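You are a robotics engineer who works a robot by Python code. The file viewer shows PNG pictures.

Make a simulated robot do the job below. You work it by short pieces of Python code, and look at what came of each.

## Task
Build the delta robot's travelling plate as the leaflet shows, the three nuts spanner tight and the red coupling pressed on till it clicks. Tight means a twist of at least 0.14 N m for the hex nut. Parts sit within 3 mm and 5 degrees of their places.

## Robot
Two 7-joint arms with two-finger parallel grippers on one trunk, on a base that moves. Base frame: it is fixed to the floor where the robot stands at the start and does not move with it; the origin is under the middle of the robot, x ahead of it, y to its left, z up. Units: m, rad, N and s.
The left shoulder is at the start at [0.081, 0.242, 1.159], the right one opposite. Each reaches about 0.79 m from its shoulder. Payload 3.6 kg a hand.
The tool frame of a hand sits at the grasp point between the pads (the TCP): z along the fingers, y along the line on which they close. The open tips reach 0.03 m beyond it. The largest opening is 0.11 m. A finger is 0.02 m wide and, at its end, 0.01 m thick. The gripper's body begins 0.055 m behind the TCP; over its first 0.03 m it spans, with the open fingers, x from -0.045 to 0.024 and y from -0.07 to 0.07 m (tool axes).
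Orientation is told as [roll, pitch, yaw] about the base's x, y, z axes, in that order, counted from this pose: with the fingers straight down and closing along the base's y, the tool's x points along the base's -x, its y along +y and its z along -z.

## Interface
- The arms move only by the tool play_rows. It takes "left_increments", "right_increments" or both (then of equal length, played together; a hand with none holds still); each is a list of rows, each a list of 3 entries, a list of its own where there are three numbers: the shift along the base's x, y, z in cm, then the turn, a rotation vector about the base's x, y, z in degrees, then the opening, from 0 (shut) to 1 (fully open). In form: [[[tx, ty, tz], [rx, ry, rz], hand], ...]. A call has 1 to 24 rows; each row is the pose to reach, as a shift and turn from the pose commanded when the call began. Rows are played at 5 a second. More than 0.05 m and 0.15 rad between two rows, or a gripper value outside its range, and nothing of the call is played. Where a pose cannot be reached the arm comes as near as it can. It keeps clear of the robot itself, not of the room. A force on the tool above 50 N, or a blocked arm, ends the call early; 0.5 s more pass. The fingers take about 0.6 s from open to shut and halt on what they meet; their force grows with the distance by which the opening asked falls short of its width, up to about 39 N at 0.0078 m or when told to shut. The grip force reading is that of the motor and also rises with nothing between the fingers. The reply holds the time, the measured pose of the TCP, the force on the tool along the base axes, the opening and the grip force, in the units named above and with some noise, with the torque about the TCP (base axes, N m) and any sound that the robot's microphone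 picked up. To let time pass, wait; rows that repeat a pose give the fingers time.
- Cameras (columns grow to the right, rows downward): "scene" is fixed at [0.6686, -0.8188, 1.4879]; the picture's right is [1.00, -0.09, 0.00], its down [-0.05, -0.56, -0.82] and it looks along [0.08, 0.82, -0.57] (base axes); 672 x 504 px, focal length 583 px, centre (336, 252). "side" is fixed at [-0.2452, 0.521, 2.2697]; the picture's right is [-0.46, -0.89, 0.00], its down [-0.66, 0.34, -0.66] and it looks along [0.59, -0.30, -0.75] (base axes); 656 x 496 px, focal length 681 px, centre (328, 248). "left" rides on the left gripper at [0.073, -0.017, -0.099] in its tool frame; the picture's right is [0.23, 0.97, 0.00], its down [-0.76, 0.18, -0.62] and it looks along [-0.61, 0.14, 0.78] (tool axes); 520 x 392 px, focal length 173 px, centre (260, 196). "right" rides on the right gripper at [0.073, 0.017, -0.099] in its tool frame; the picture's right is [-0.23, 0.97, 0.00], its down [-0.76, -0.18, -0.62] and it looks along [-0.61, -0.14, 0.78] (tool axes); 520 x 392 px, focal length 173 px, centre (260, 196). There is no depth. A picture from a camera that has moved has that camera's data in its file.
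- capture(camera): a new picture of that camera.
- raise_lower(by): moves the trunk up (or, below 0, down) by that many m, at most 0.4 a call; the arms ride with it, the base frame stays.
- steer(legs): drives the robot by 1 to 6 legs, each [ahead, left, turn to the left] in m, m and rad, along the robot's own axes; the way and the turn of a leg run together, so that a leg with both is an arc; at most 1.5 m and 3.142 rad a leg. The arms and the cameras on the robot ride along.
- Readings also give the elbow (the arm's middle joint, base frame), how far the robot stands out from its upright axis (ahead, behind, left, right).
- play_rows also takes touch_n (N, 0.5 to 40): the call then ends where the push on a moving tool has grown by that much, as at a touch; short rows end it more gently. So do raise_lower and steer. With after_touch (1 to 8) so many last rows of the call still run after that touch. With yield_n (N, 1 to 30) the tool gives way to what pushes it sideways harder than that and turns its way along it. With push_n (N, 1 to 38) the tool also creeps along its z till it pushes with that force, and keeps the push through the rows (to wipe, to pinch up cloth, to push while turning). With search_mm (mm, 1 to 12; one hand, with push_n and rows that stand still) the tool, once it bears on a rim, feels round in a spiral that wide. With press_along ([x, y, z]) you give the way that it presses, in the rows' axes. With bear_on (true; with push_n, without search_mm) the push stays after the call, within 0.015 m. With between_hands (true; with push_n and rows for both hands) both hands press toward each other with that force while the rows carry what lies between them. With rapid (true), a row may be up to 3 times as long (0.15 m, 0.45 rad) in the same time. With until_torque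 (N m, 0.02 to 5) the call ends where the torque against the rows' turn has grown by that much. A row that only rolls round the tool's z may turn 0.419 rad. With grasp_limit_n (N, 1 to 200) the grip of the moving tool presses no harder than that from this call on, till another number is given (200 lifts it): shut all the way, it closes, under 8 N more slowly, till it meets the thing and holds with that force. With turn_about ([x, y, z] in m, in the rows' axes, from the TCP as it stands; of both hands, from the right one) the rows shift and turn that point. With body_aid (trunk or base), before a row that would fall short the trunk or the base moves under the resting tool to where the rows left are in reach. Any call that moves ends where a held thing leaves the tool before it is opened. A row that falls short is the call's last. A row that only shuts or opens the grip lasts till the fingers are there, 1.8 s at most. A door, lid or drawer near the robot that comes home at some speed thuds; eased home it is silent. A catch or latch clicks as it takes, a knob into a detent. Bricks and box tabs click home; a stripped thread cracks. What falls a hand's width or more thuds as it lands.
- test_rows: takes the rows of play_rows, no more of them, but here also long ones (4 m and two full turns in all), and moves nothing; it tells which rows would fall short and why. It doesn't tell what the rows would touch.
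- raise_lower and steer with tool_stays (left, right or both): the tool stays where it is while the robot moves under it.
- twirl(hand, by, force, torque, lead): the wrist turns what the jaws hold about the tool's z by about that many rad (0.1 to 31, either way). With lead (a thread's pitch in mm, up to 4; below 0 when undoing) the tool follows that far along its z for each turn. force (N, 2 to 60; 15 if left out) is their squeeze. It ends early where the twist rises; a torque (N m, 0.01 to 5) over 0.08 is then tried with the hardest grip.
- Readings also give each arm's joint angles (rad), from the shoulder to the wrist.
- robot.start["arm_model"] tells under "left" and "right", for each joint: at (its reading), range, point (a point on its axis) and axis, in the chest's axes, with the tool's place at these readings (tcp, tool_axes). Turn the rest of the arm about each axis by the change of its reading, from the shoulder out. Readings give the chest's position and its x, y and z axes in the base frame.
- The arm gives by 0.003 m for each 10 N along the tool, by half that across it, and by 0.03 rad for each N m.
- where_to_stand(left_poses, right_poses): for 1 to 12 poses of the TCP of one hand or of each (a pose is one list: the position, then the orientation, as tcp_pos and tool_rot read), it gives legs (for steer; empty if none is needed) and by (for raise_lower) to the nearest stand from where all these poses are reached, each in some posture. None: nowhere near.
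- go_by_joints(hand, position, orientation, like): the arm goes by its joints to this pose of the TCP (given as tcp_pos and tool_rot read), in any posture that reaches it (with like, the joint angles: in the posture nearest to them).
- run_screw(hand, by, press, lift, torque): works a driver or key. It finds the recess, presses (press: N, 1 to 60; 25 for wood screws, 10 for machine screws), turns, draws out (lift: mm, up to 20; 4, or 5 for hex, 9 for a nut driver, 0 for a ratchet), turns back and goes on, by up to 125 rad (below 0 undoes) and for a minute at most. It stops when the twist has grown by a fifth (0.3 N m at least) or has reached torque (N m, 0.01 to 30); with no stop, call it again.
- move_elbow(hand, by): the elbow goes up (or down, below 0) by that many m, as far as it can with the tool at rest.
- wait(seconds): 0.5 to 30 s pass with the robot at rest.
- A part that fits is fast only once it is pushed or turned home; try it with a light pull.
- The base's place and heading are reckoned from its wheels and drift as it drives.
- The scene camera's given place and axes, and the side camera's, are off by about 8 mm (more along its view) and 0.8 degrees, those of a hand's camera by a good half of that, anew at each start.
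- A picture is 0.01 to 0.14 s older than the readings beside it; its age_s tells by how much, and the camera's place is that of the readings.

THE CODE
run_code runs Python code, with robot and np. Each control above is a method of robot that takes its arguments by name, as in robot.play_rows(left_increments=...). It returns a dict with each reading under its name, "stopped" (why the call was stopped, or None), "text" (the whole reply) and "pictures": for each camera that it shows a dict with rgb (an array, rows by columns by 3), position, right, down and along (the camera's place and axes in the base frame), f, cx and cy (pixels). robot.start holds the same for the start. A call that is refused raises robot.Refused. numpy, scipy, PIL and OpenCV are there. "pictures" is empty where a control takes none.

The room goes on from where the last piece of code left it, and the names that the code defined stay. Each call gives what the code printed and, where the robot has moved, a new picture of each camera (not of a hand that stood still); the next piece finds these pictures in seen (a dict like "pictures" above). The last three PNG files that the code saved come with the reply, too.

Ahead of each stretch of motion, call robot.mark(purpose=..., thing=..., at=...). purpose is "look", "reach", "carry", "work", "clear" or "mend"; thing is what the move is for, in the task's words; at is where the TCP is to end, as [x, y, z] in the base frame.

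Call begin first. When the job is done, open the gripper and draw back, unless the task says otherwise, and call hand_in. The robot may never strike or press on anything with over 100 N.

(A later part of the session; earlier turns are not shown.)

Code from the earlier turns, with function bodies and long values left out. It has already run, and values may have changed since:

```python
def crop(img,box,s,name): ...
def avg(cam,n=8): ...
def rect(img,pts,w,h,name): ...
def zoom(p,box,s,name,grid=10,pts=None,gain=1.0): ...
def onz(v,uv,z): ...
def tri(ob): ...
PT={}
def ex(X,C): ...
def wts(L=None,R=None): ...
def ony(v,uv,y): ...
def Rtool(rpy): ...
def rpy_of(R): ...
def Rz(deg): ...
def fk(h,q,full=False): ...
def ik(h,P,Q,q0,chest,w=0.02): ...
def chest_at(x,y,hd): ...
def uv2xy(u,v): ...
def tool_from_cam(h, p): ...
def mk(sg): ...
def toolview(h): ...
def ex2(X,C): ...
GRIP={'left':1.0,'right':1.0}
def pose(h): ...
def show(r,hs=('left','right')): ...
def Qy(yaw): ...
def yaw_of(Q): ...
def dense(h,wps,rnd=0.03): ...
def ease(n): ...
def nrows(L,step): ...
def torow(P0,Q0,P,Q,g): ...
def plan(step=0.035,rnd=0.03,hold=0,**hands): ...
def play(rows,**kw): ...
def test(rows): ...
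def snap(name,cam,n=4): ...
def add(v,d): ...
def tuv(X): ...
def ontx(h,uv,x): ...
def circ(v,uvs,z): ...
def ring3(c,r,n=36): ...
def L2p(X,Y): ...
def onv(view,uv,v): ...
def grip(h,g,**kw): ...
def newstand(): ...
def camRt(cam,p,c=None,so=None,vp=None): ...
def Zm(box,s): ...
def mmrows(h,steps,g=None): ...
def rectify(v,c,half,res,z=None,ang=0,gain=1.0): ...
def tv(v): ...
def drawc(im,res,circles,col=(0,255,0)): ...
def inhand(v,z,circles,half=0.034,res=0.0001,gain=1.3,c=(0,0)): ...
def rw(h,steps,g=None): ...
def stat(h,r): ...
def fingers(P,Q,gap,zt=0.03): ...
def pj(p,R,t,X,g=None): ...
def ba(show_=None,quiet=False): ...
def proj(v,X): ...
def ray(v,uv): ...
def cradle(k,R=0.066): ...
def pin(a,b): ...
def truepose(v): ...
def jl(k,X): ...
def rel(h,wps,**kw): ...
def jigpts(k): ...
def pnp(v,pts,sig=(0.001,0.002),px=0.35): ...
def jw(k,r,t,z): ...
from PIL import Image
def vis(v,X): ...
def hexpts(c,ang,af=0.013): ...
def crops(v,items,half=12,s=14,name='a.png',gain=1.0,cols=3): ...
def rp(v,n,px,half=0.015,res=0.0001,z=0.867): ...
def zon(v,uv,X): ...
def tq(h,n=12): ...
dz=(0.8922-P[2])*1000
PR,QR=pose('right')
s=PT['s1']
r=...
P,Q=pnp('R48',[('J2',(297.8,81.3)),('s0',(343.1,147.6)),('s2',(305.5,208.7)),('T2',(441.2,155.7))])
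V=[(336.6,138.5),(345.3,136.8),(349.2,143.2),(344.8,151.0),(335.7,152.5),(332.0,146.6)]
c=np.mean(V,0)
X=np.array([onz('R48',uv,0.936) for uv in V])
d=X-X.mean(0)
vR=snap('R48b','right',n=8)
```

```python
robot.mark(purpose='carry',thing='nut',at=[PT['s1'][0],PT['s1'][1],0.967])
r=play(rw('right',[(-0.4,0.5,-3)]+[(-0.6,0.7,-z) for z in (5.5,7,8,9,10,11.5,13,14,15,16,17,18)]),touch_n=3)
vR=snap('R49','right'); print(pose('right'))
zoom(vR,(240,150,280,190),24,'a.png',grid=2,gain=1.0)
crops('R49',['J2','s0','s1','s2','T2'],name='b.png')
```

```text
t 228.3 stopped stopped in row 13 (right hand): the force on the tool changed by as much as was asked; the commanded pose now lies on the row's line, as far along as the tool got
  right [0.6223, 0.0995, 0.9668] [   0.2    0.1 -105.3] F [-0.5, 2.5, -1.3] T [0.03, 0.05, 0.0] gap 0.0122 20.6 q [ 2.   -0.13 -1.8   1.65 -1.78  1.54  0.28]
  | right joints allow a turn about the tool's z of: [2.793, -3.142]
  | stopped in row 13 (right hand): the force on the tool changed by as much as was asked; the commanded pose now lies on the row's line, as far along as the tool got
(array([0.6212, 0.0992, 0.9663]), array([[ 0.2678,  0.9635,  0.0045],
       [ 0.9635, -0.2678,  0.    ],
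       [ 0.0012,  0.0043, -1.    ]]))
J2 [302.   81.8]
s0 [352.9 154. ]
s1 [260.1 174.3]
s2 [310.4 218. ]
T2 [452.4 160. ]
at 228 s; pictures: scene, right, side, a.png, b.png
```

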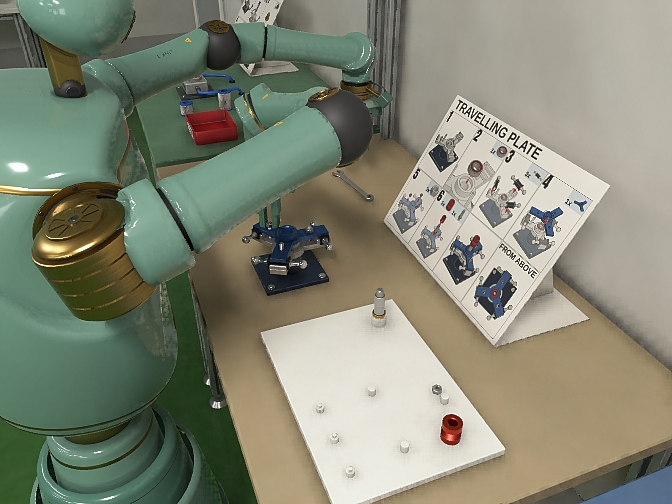

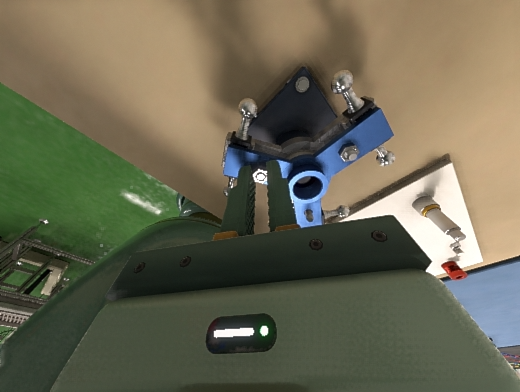

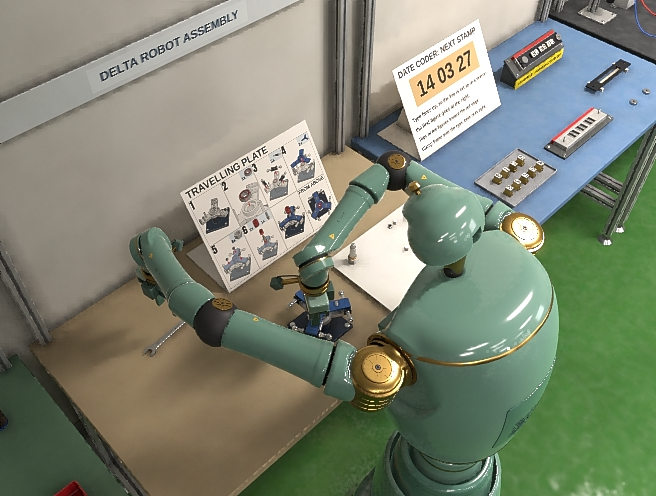

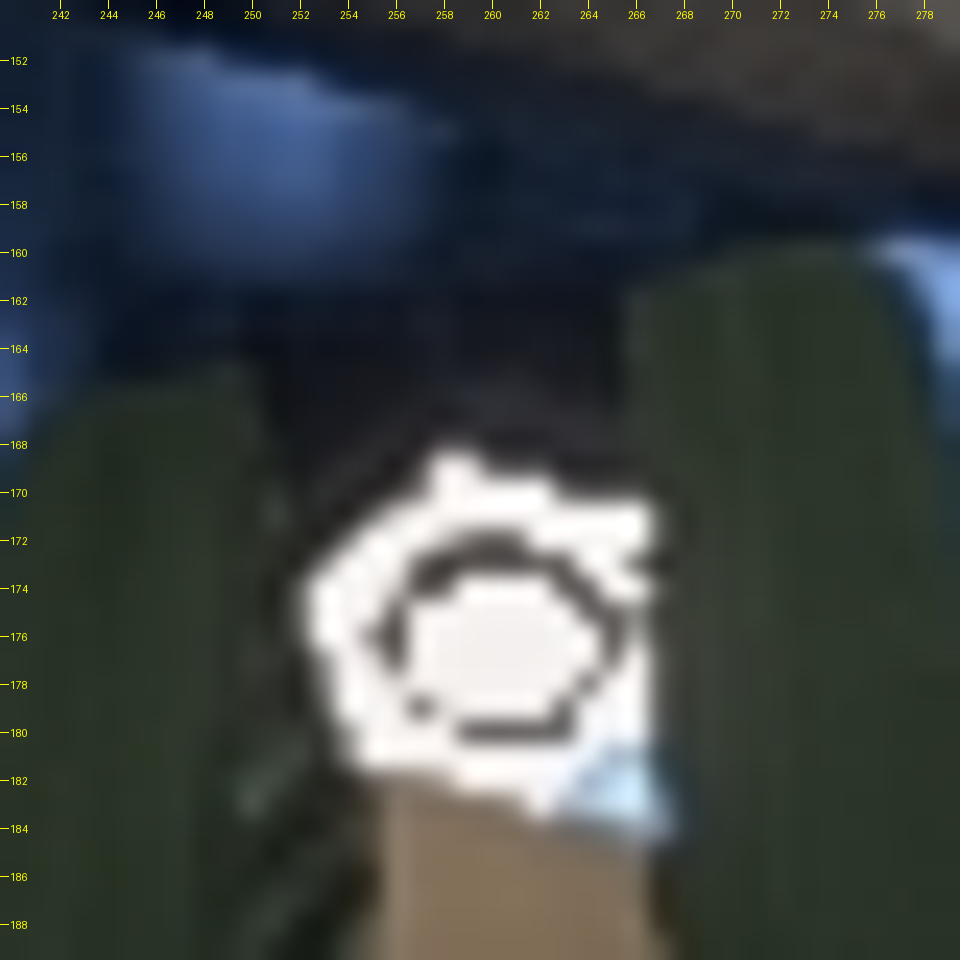

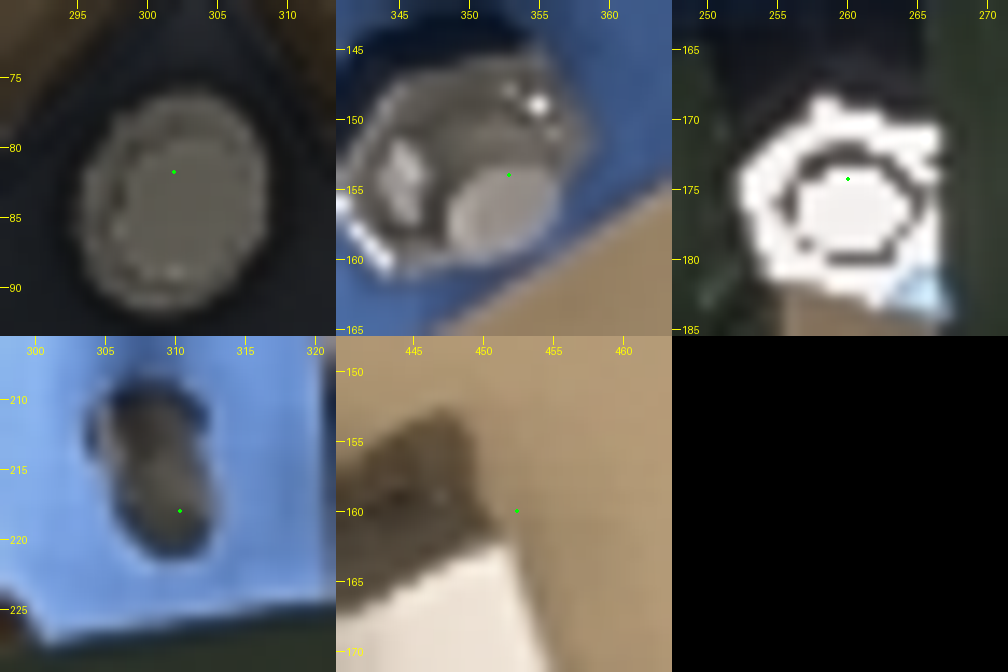

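```python
P,Q=pnp('R49',[('J2',(301.8,84.0)),('s0',(352.4,156.5)),('s1',(260.3,176.5)),('T2',(451.7,162.2))]); print(P,(P-PT['s1'])*1000)
robot.mark(purpose='work',thing='nut',at=[PT['s1'][0],PT['s1'][1],0.9615])
r=robot.twirl(hand='right',by=27,force=20,torque=0.08,lead=1.25); show(r,['right'])
vR=snap('R50','right',n=6); print(pose('right'))
zoom(vR,(244,156,276,188),30,'a.png',grid=2,gain=1.1)
```

```text
R49 vp [ 0.7  1.4 -0.5  1.5 -0.3  1.7] res [[0.1, 0.1], [0.1, 0.0], [-0.2, -0.1], [0.0, -0.3]]
[0.622  0.1007 0.9657] [ 0.0649  0.4353 23.8888]
t 292.5 stopped None
  right [0.6215, 0.099, 0.962] [ -0.2  -0.5 113.3] F [0.3, -0.4, -0.3] T [-0.02, 0.02, 0.0] gap 0.0211 0.0 q [ 1.96 -0.12 -1.78  1.66 -1.84  1.57  2.75]
  | fingers rolled: 21.293
  | strokes: 8
(array([0.6217, 0.0996, 0.9623]), array([[ 0.3935, -0.9193,  0.0003],
       [-0.9193, -0.3935,  0.0088],
       [-0.008 , -0.0037, -1.    ]]))
at 293 s; pictures: scene, right, side, a.png
```

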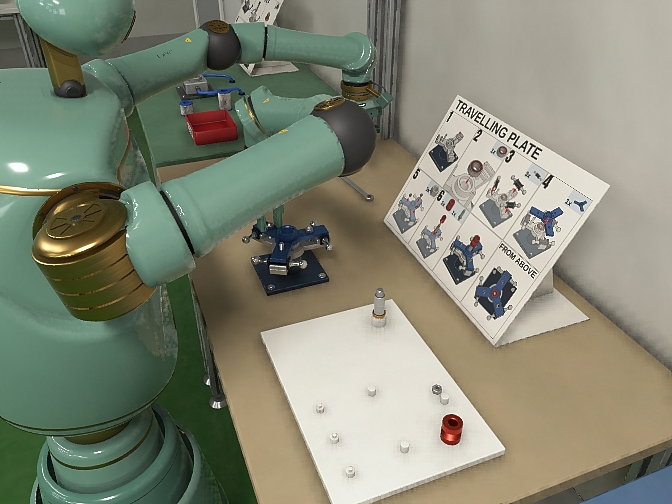

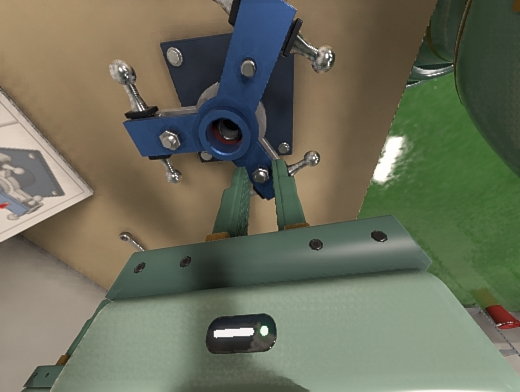

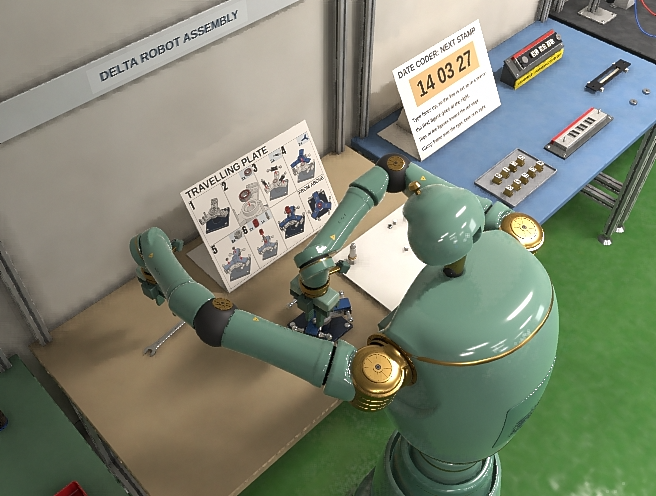

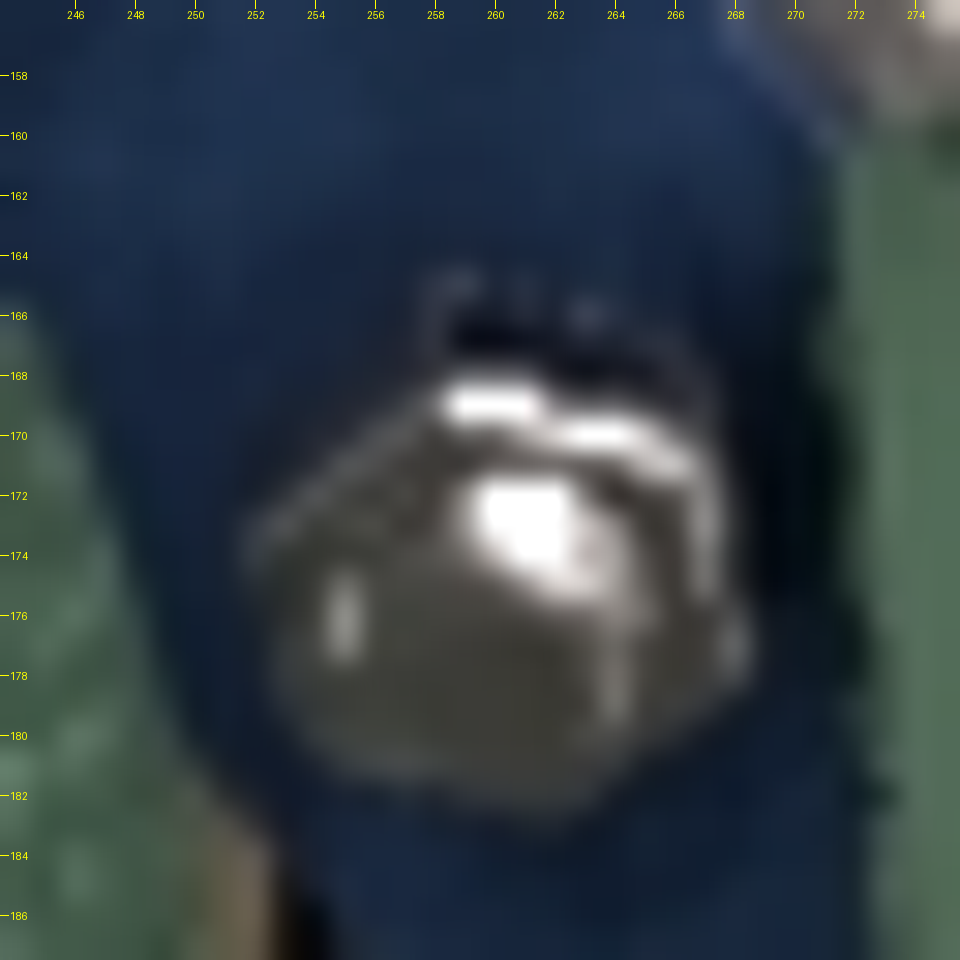

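```python
r=robot.twirl(hand='right',by=6.5,force=20,torque=0.08,lead=1.25); show(r,['right'])
vR=snap('R51','right',n=6); print(pose('right'))
zoom(vR,(244,156,276,188),30,'a.png',grid=2,gain=1.1)
```

```text
t 320.5 stopped the twist at the wrist rose to the torque asked for
  right [0.6246, 0.0995, 0.9621] [ -0.8   0.3 -98.3] F [-0.7, -0.4, 0.5] T [0.02, 0.04, 0.07] gap 0.0211 0.0 q [ 2.05 -0.14 -1.87  1.65 -1.68  1.43  0.17]
  | fingers rolled: 3.56
  | strokes: 4
  | stopped: the twist at the wrist rose to the torque asked for
(array([0.6228, 0.0998, 0.9614]), array([[ 0.1463,  0.9891, -0.0151],
       [ 0.9892, -0.1462,  0.0065],
       [ 0.0043, -0.0159, -0.9999]]))
at 321 s; pictures: scene, right, side, a.png
```

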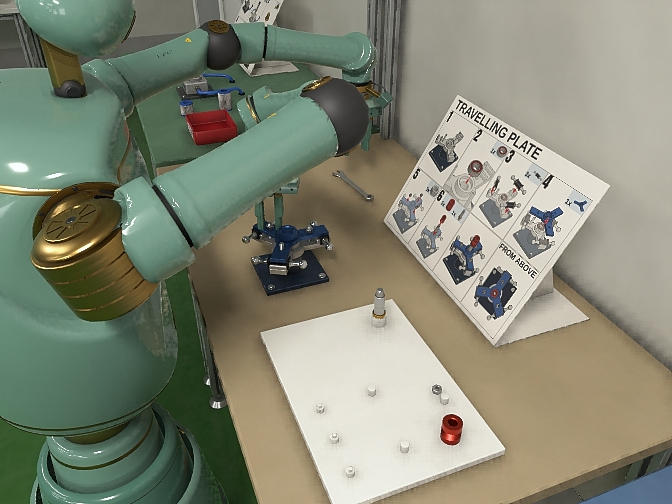

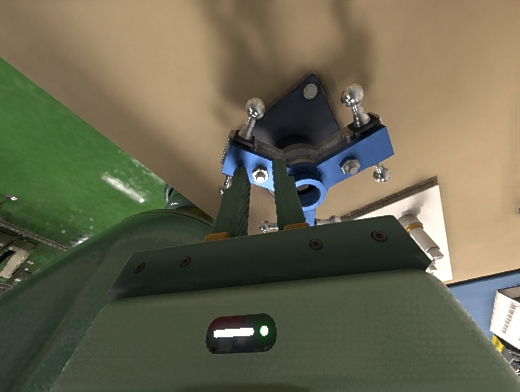

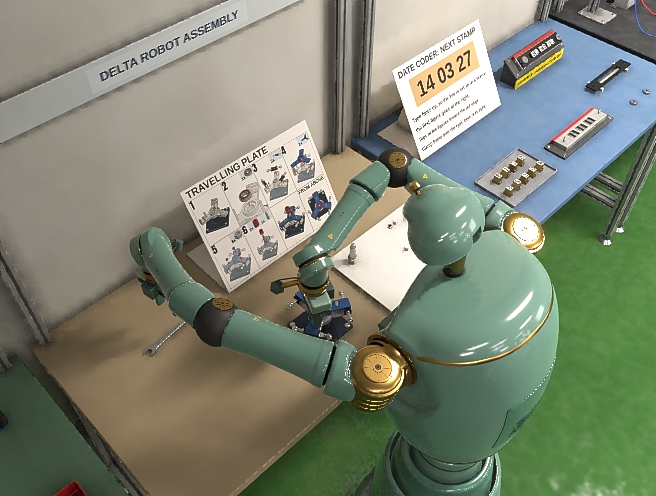

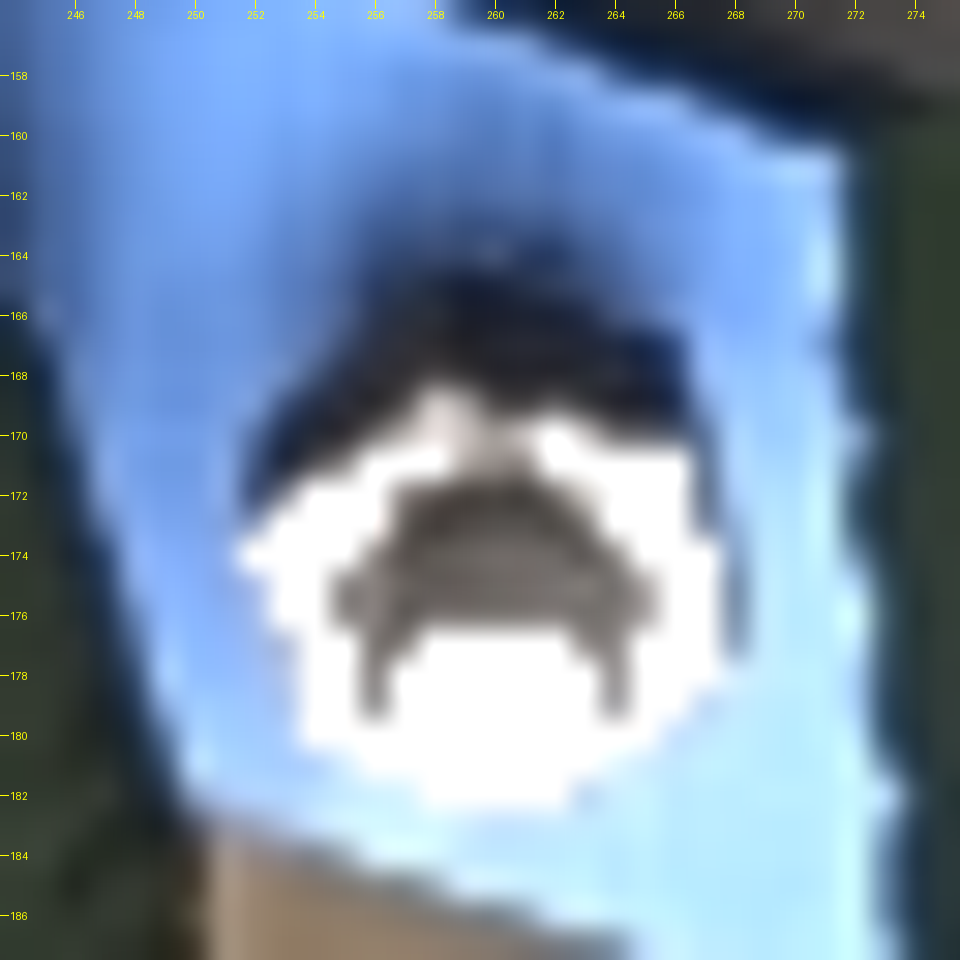

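```python
GRIP['right']=0.2
PR,QR=pose('right'); n=PT['nC'].copy(); n[2]=0.8672
rows=plan(right=[(PR+[0,0,0.04],-98,0.2),([0.775,-0.137,1.0],-93,0.22),([n[0]-0.0005,n[1]-0.0005,0.945],-90,0.22),([n[0]-0.0005,n[1]-0.0005,0.908],-90,0.22)],step=0.04,rnd=0.02)
t=test(rows)
if 'every row' in t:
    robot.mark(purpose='reach',thing='nut',at=[n[0],n[1],0.908])
    r=play(rows)
    vR=snap('R52','right'); print(pose('right'))
    Image.fromarray(drawc(rectify('R52',n,0.02,0.00005,gain=1.1),0.00005,[(0,0,0.0043)])).save('a.png')
    crops('R52',[n,'pegC','coup','T3','pegP','pegB'],name='b.png')
```

```text
16 rows: every row is in reach
t 324.2 stopped None
  right [0.857, -0.2662, 0.909] [  0.1   0.1 -89.7] F [0.2, 0.0, -0.1] T [0.02, -0.04, -0.01] gap 0.0233 0.0 q [ 2.06  0.98 -2.18  1.86 -1.9   1.41 -0.85]
  | right joints allow a turn about the tool's z of: [4.014, -2.094]
(array([ 0.8571, -0.2655,  0.9094]), array([[-0.0004,  1.    ,  0.0027],
       [ 1.    ,  0.0004,  0.0021],
       [ 0.0021,  0.0028, -1.    ]]))
[ 0.8576 -0.2652  0.8672] [260.3 165.1]
pegC [270.5 185.2]
coup [275.2 239.5]
T3 [328.9 224.5]
pegP [163.2 183.1]
pegB [226.3 241.2]
at 324 s; pictures: scene, right, side, a.png, b.png
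```

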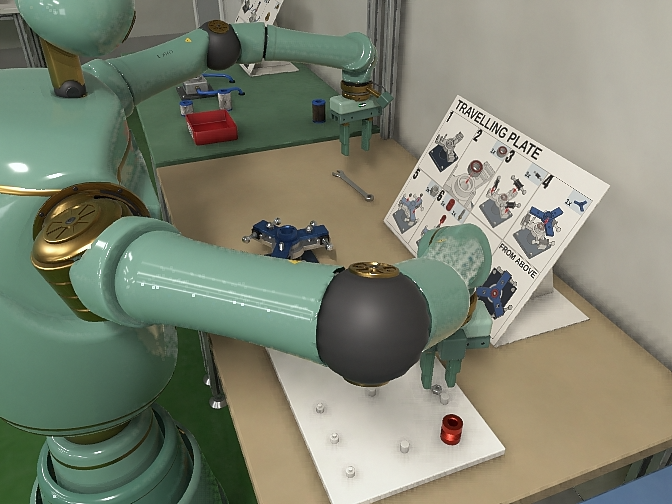

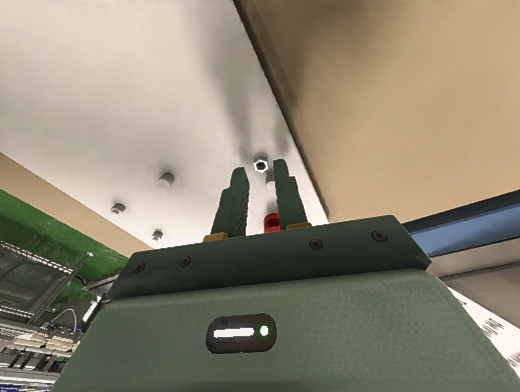

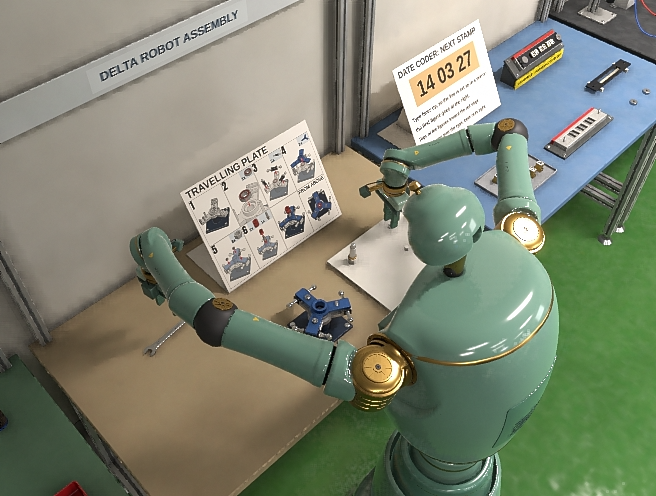

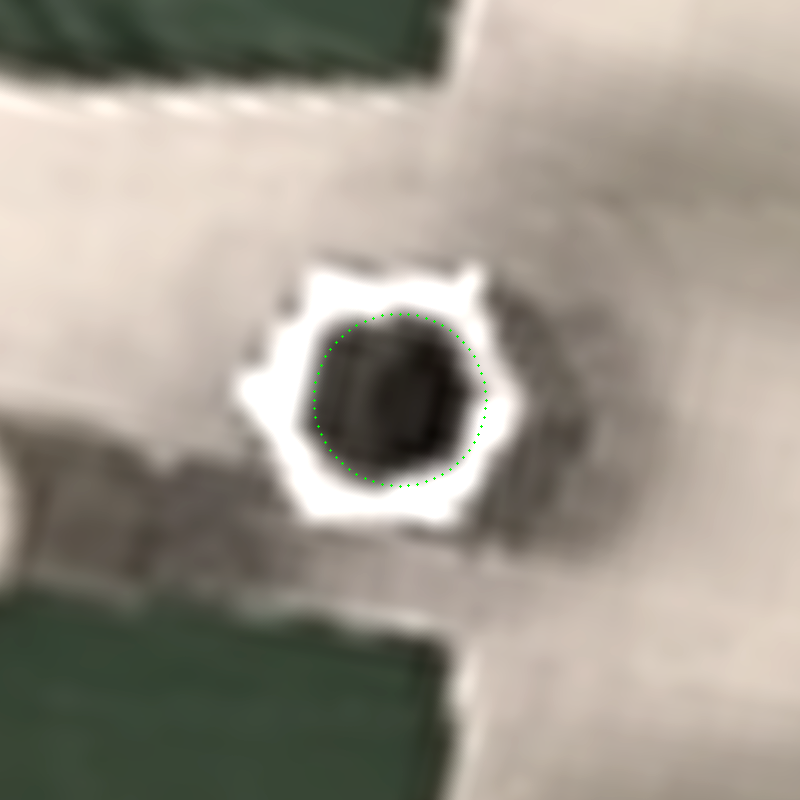

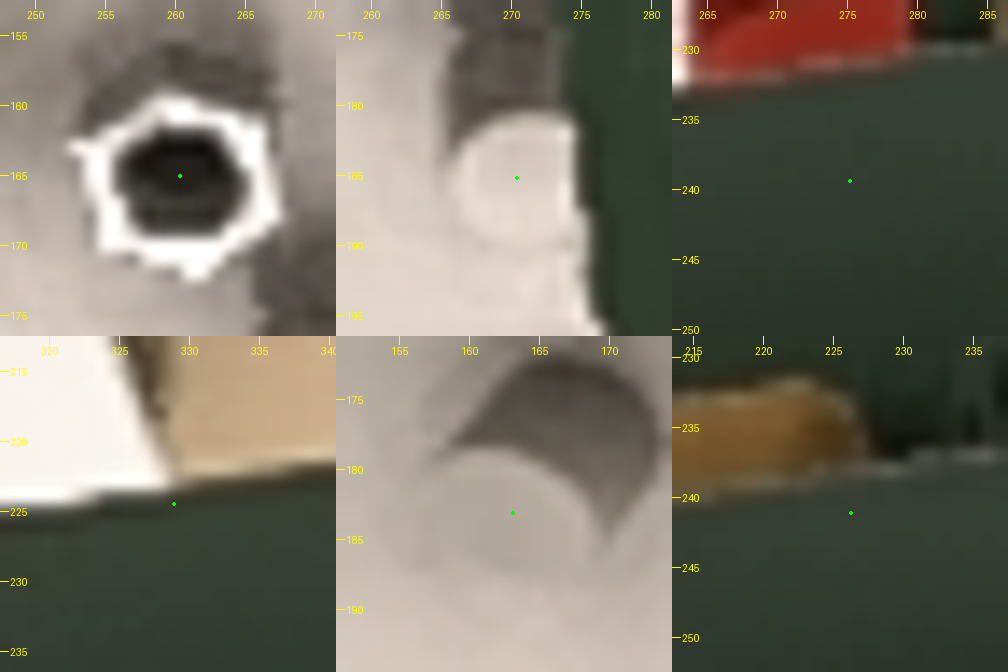

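```python
robot.mark(purpose='reach',thing='nut',at=[0.8573,-0.2659,0.8925])
r=play(rw('right',[(0.1*f,-0.3*f,-17*f,0,0,-2.5*f) for f in (0.4,0.8,1.0)],0.22))
vR=snap('R53','right'); print(pose('right'))
Image.fromarray(inhand('R53',0.0253,[(0,0,0.0043)],half=0.02,res=0.00005,gain=1.1)).save('a.png')
```

```text
t 325.3 stopped None
  right [0.8578, -0.2672, 0.8927] [  0.1   0.1 -92.1] F [0.6, -1.2, 2.4] T [-0.06, 0.01, 0.06] gap 0.0234 0.0 q [ 2.01  0.98 -2.17  1.85 -1.92  1.38 -0.79]
  | right joints allow a turn about the tool's z of: [3.84, -2.269]
(array([ 0.8562, -0.2669,  0.8924]), array([[ 0.0432,  0.9991,  0.0012],
       [ 0.9991, -0.0432, -0.0003],
       [-0.0003,  0.0012, -1.    ]]))
at 325 s; pictures: scene, right, side, a.png
```

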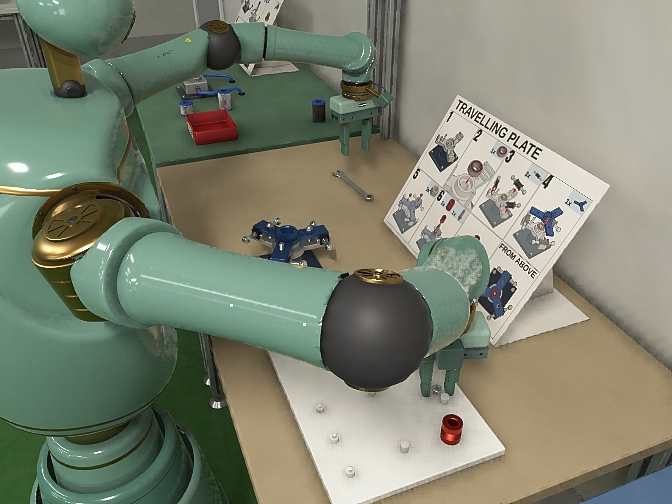

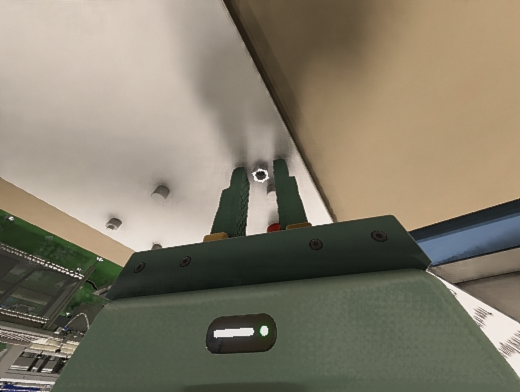

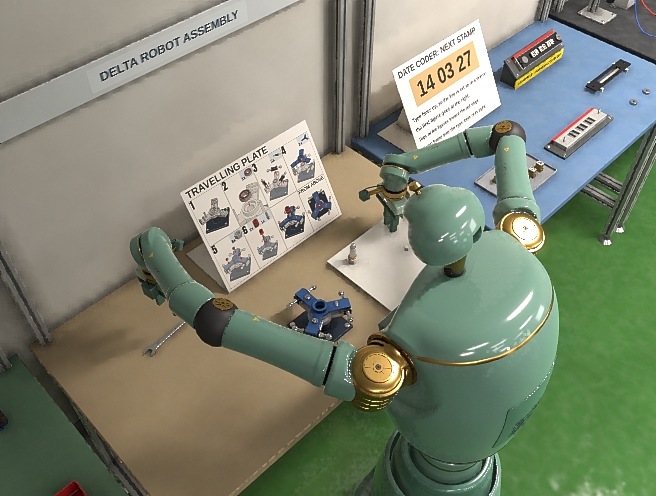

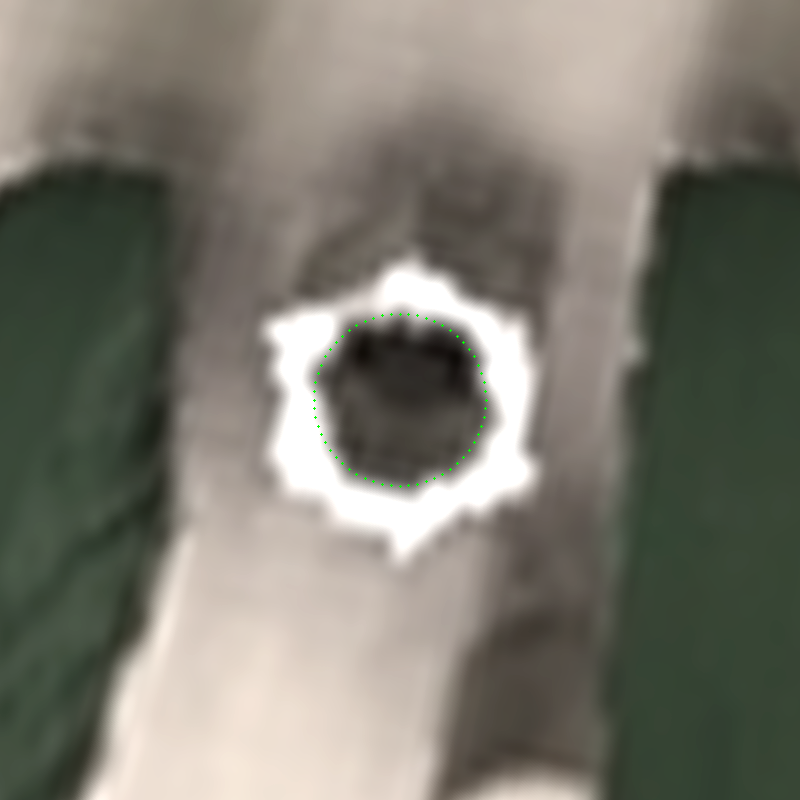

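```python
r=grip('right',0.0,grasp_limit_n=20)
PR,QR=pose('right'); s=PT['s2']
if 0.011<r['right_finger_gap']<0.0135:
    rows=plan(right=[(PR+[0,0,0.05],None,0),([0.81,-0.20,0.998],-92,0),([s[0]+0.012,s[1]-0.016,0.998],-92,0),([s[0],s[1],0.982],-92,0)],step=0.04,rnd=0.025)
    t=test(rows)
    if 'every row' in t:
        robot.mark(purpose='carry',thing='nut',at=[s[0],s[1],0.982])
        r=play(rows)
        vR=snap('R54','right'); print(pose('right'))
        zoom(vR,(240,150,280,190),24,'a.png',grid=2,gain=0.9)
        crops('R54',['J2','J1','s0','s1','s2','T2'],name='b.png')
```

```text
t 326.7 stopped None
  right [0.8574, -0.2667, 0.8928] [  0.3  -0.1 -92.3] F [-0.7, -0.6, 2.6] T [-0.01, 0.05, 0.03] gap 0.0124 18.8 q [ 2.01  0.98 -2.18  1.85 -1.92  1.38 -0.78]
  | right joints allow a turn about the tool's z of: [3.84, -2.269]
14 rows: every row is in reach
t 329.9 stopped None
  right [0.6418, 0.0303, 0.9816] [  0.1   0.1 -91.9] F [-0.4, -0.4, -0.1] T [0.0, 0.05, -0.05] gap 0.0124 19.1 q [ 2.04  0.1  -1.8   1.91 -1.8   1.54  0.07]
  | right joints allow a turn about the tool's z of: [3.491, -2.967]
(array([0.6416, 0.0309, 0.9796]), array([[ 0.0369,  0.9993,  0.0005],
       [ 0.9993, -0.0369,  0.0028],
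       [ 0.0028,  0.0004, -1.    ]]))
J2 [280.1  14.2]
J1 [198.   82.2]
s0 [315.4  86.7]
s1 [206.4  88.7]
s2 [261.8 169.8]
T2 [409.  154.2]
at 330 s; pictures: scene, right, side, a.png, b.png
```

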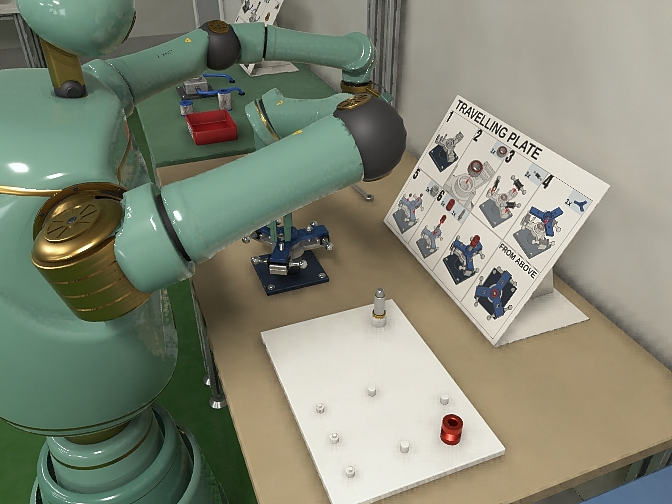

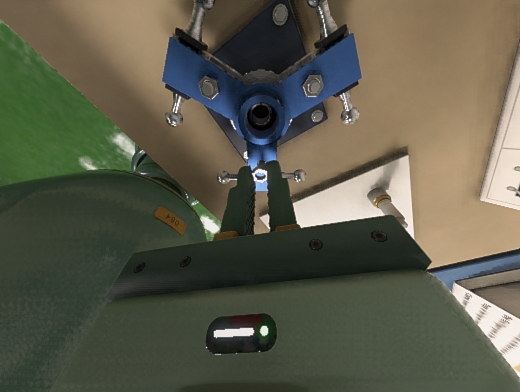

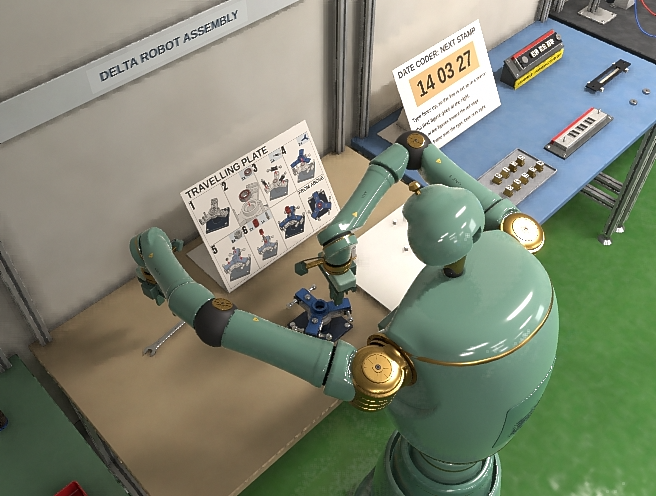

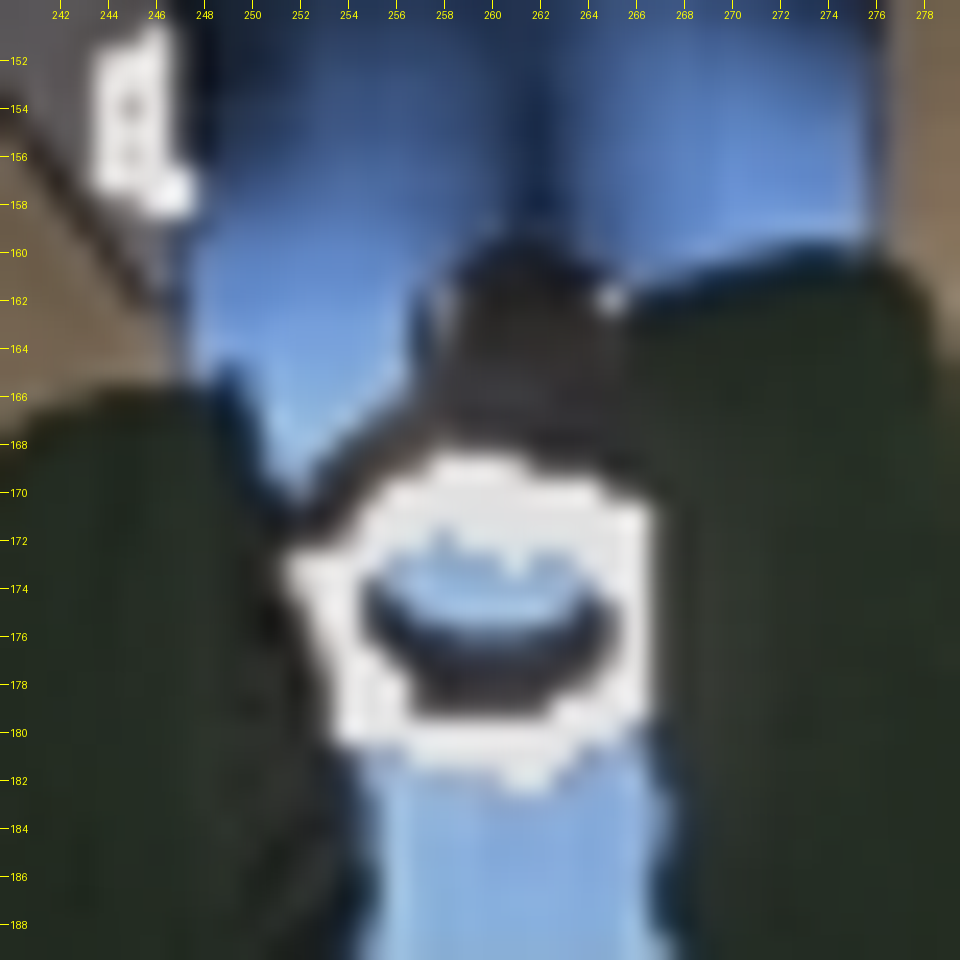

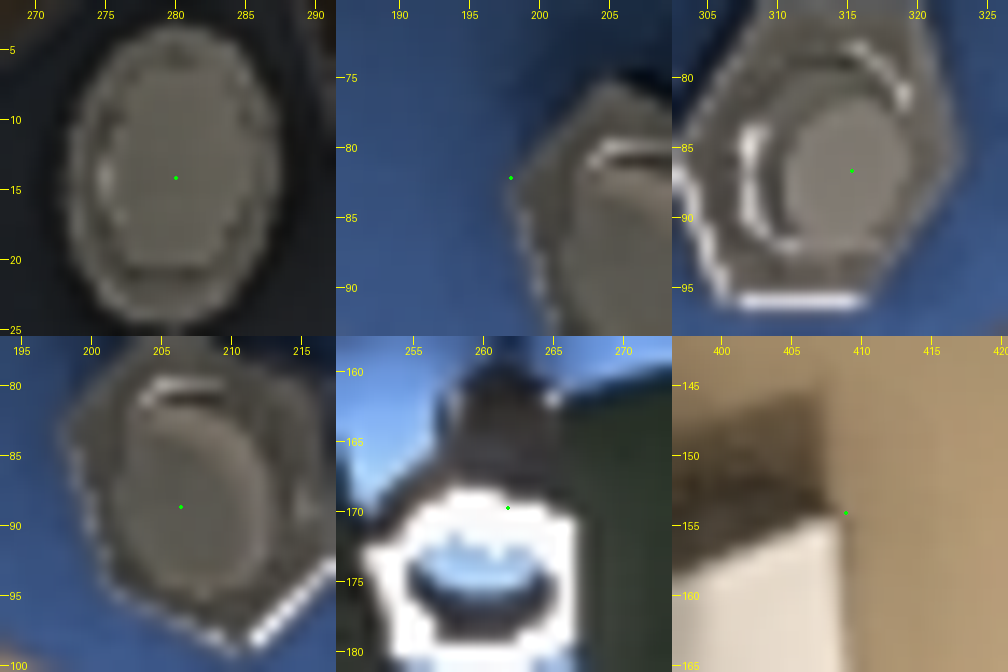

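```python
P,Q=pnp('R54',[('J2',(279.8,13.9)),('s0',(315.0,86.9)),('s1',(206.1,88.8)),('T2',(408.5,154.2))]); print(P,np.degrees(rpy_of(Q)))
for z in (0.0245,0.0253):
    X=onz(tv('R54'),(259.8,175.3),z); print(np.round(X*1000,2),'nut bottom - stud',(P+Q@(X+[0,0,0.0065])-PT['s2'])*1000)
b=PT['s2'].copy(); b[2]=0.9305
zoom(vR,(240,150,280,190),24,'a.png',grid=2,gain=1.2,pts=proj('R54',ring3(b,0.0047)))
ims=[rectify('R54',PT[k]*[1,1,0]+[0,0,0.936],0.012,0.00005,gain=1.6) for k in('s0','s1')]
Image.fromarray(np.hstack(ims)).save('b.png')
```

```text
R54 vp [ 0.2  0.1 -0.1 -1.  -0.3  0.6] res [[0.0, 0.2], [0.0, -0.1], [-0.1, -0.0], [0.1, -0.0]]
[0.6418 0.0308 0.9796] [  0.0396   0.1024 -92.08  ]
[ 0.29 -0.14 24.5 ] nut bottom - stud [-0.8668  2.743   6.7689]
[-0.21 -0.25 25.3 ] nut bottom - stud [-0.9981  2.2566  5.9679]
at 330 s; pictures: a.png, b.png
```

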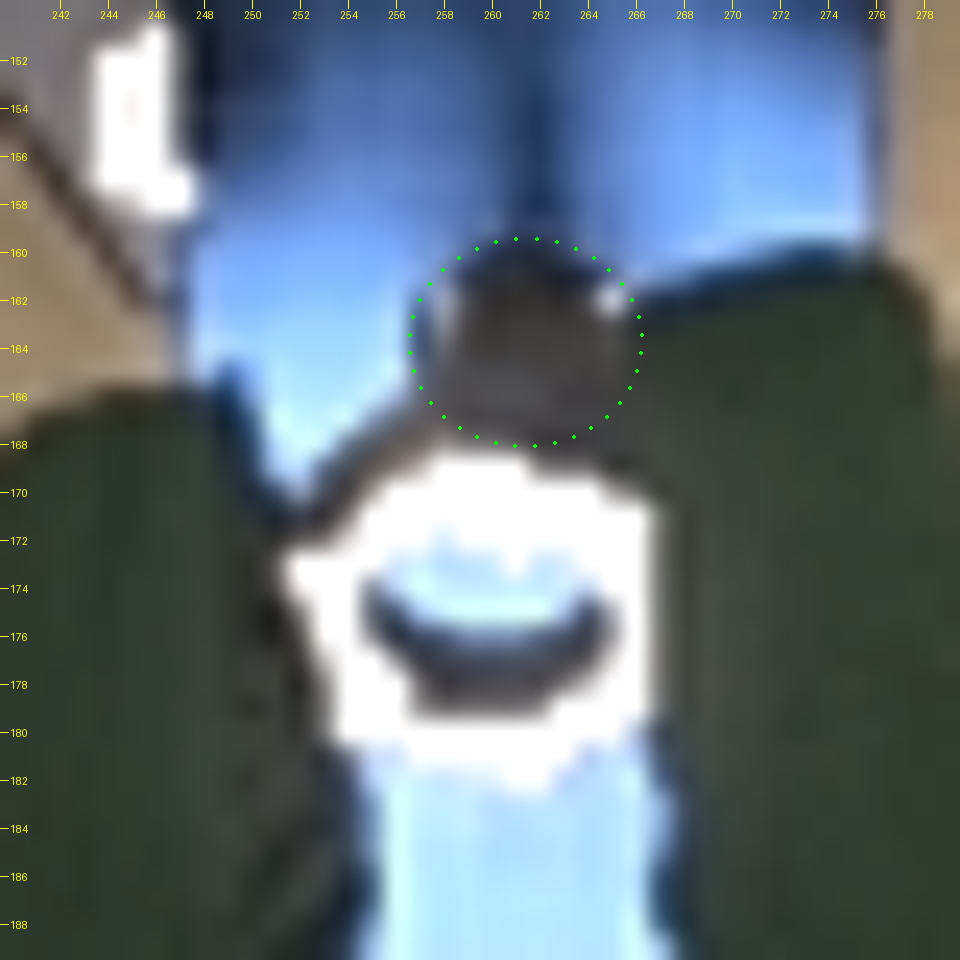

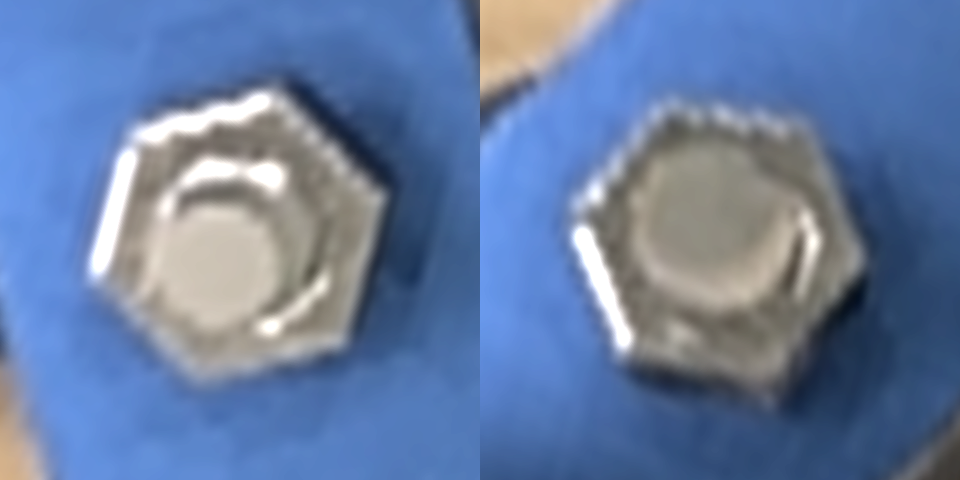

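```python
robot.mark(purpose='carry',thing='nut',at=[PT['s2'][0],PT['s2'][1],0.967])
r=play(rw('right',[(0.4,-1.2,-2),(0.6,-1.9,-3.5)]))
vR=snap('R55','right'); print(pose('right'))
crops('R55',['J2','J3','s0','s1','s2','T2'],name='b.png')
```

```text
t 330.7 stopped None
  right [0.6436, 0.027, 0.9759] [  0.1   0.1 -91.9] F [0.7, -0.2, -0.5] T [-0.02, 0.01, -0.01] gap 0.0124 19.2 q [ 2.03  0.11 -1.81  1.91 -1.81  1.53  0.07]
  | right joints allow a turn about the tool's z of: [3.491, -2.967]
(array([0.644 , 0.0296, 0.9765]), array([[ 0.0352,  0.9994,  0.0006],
       [ 0.9994, -0.0352,  0.0014],
       [ 0.0015,  0.0005, -1.    ]]))
J2 [277.6  12.3]
J3 [315.8 115.8]
s0 [312.9  86.3]
s1 [201.2  88.2]
s2 [258.8 170.9]
T2 [408.5 154.9]
at 331 s; pictures: scene, right, side, b.png
```

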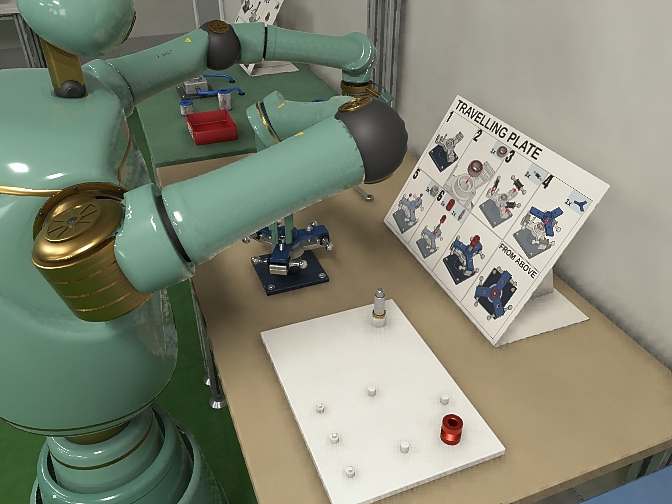

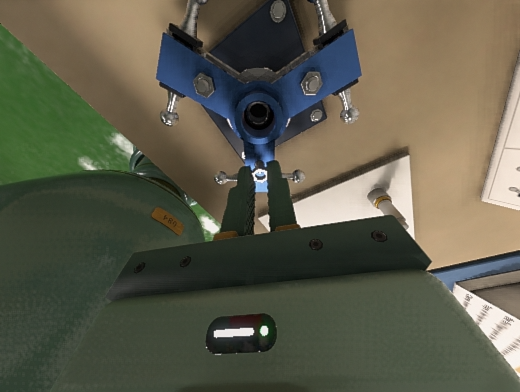

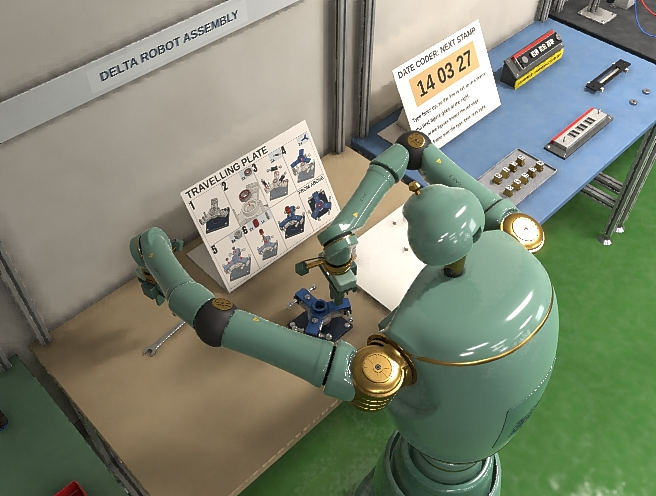

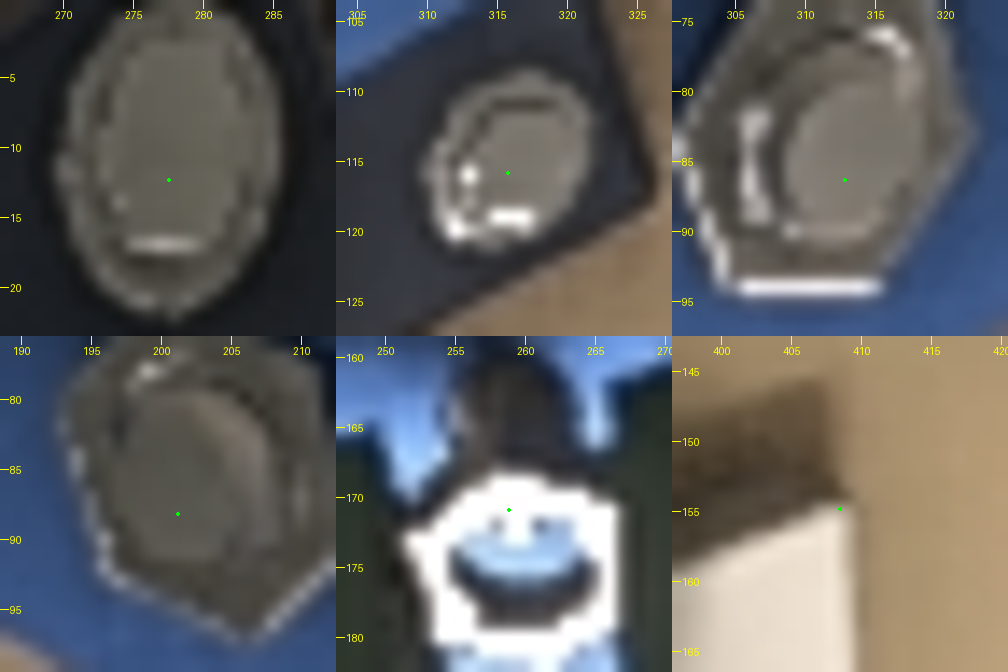

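```python
P,Q=pnp('R55',[('J2',(277.7,10.2)),('J3',(315.9,114.8)),('s0',(313.4,84.7)),('s1',(201.3,86.2)),('T2',(409.0,154.1))]); print(P,np.degrees(rpy_of(Q)))
X=onz(tv('R55'),(259.8,175.3),0.0251); e=(P+Q@(X+[0,0,0.0065])-PT['s2'])*1000; print(e)
if np.hypot(*e[:2])<1.3:
    c=-0.4*e[:2]
    r=play(rw('right',[(c[0],c[1],-z) for z in (1,2,3,4,5.5,7,8.5,9.5,10.5,11.5,12.5,13.5)]),touch_n=3)
    vR=snap('R56','right'); print(pose('right'))
    zoom(vR,(240,150,280,190),24,'a.png',grid=2,gain=1.0)
```

```text
R55 vp [-0.4 -0.8  0.  -1.3  0.1  0.4] res [[0.1, 0.2], [0.2, -0.0], [-0.0, -0.2], [-0.2, 0.1], [-0.1, -0.0]]
[0.6436 0.0287 0.9766] [  0.0258   0.0089 -91.992 ]
[0.7918 0.1352 3.1855]
t 333.4 stopped stopped in row 11 (right hand): the force on the tool changed by as much as was asked; the commanded pose now lies on the row's line, as far along as the tool got
  right [0.6448, 0.0267, 0.9665] [  0.    0.1 -91.9] F [-0.8, -1.1, -1.5] T [-0.03, 0.05, -0.02] gap 0.0124 19.8 q [ 2.01  0.1  -1.82  1.92 -1.83  1.52  0.09]
  | right joints allow a turn about the tool's z of: [3.491, -2.967]
  | stopped in row 11 (right hand): the force on the tool changed by as much as was asked; the commanded pose now lies on the row's line, as far along as the tool got
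(array([0.6418, 0.0278, 0.9655]), array([[ 0.0376,  0.9993, -0.003 ],
       [ 0.9993, -0.0376, -0.    ],
       [-0.0001, -0.003 , -1.    ]]))
at 333 s; pictures: scene, right, side, a.png
```

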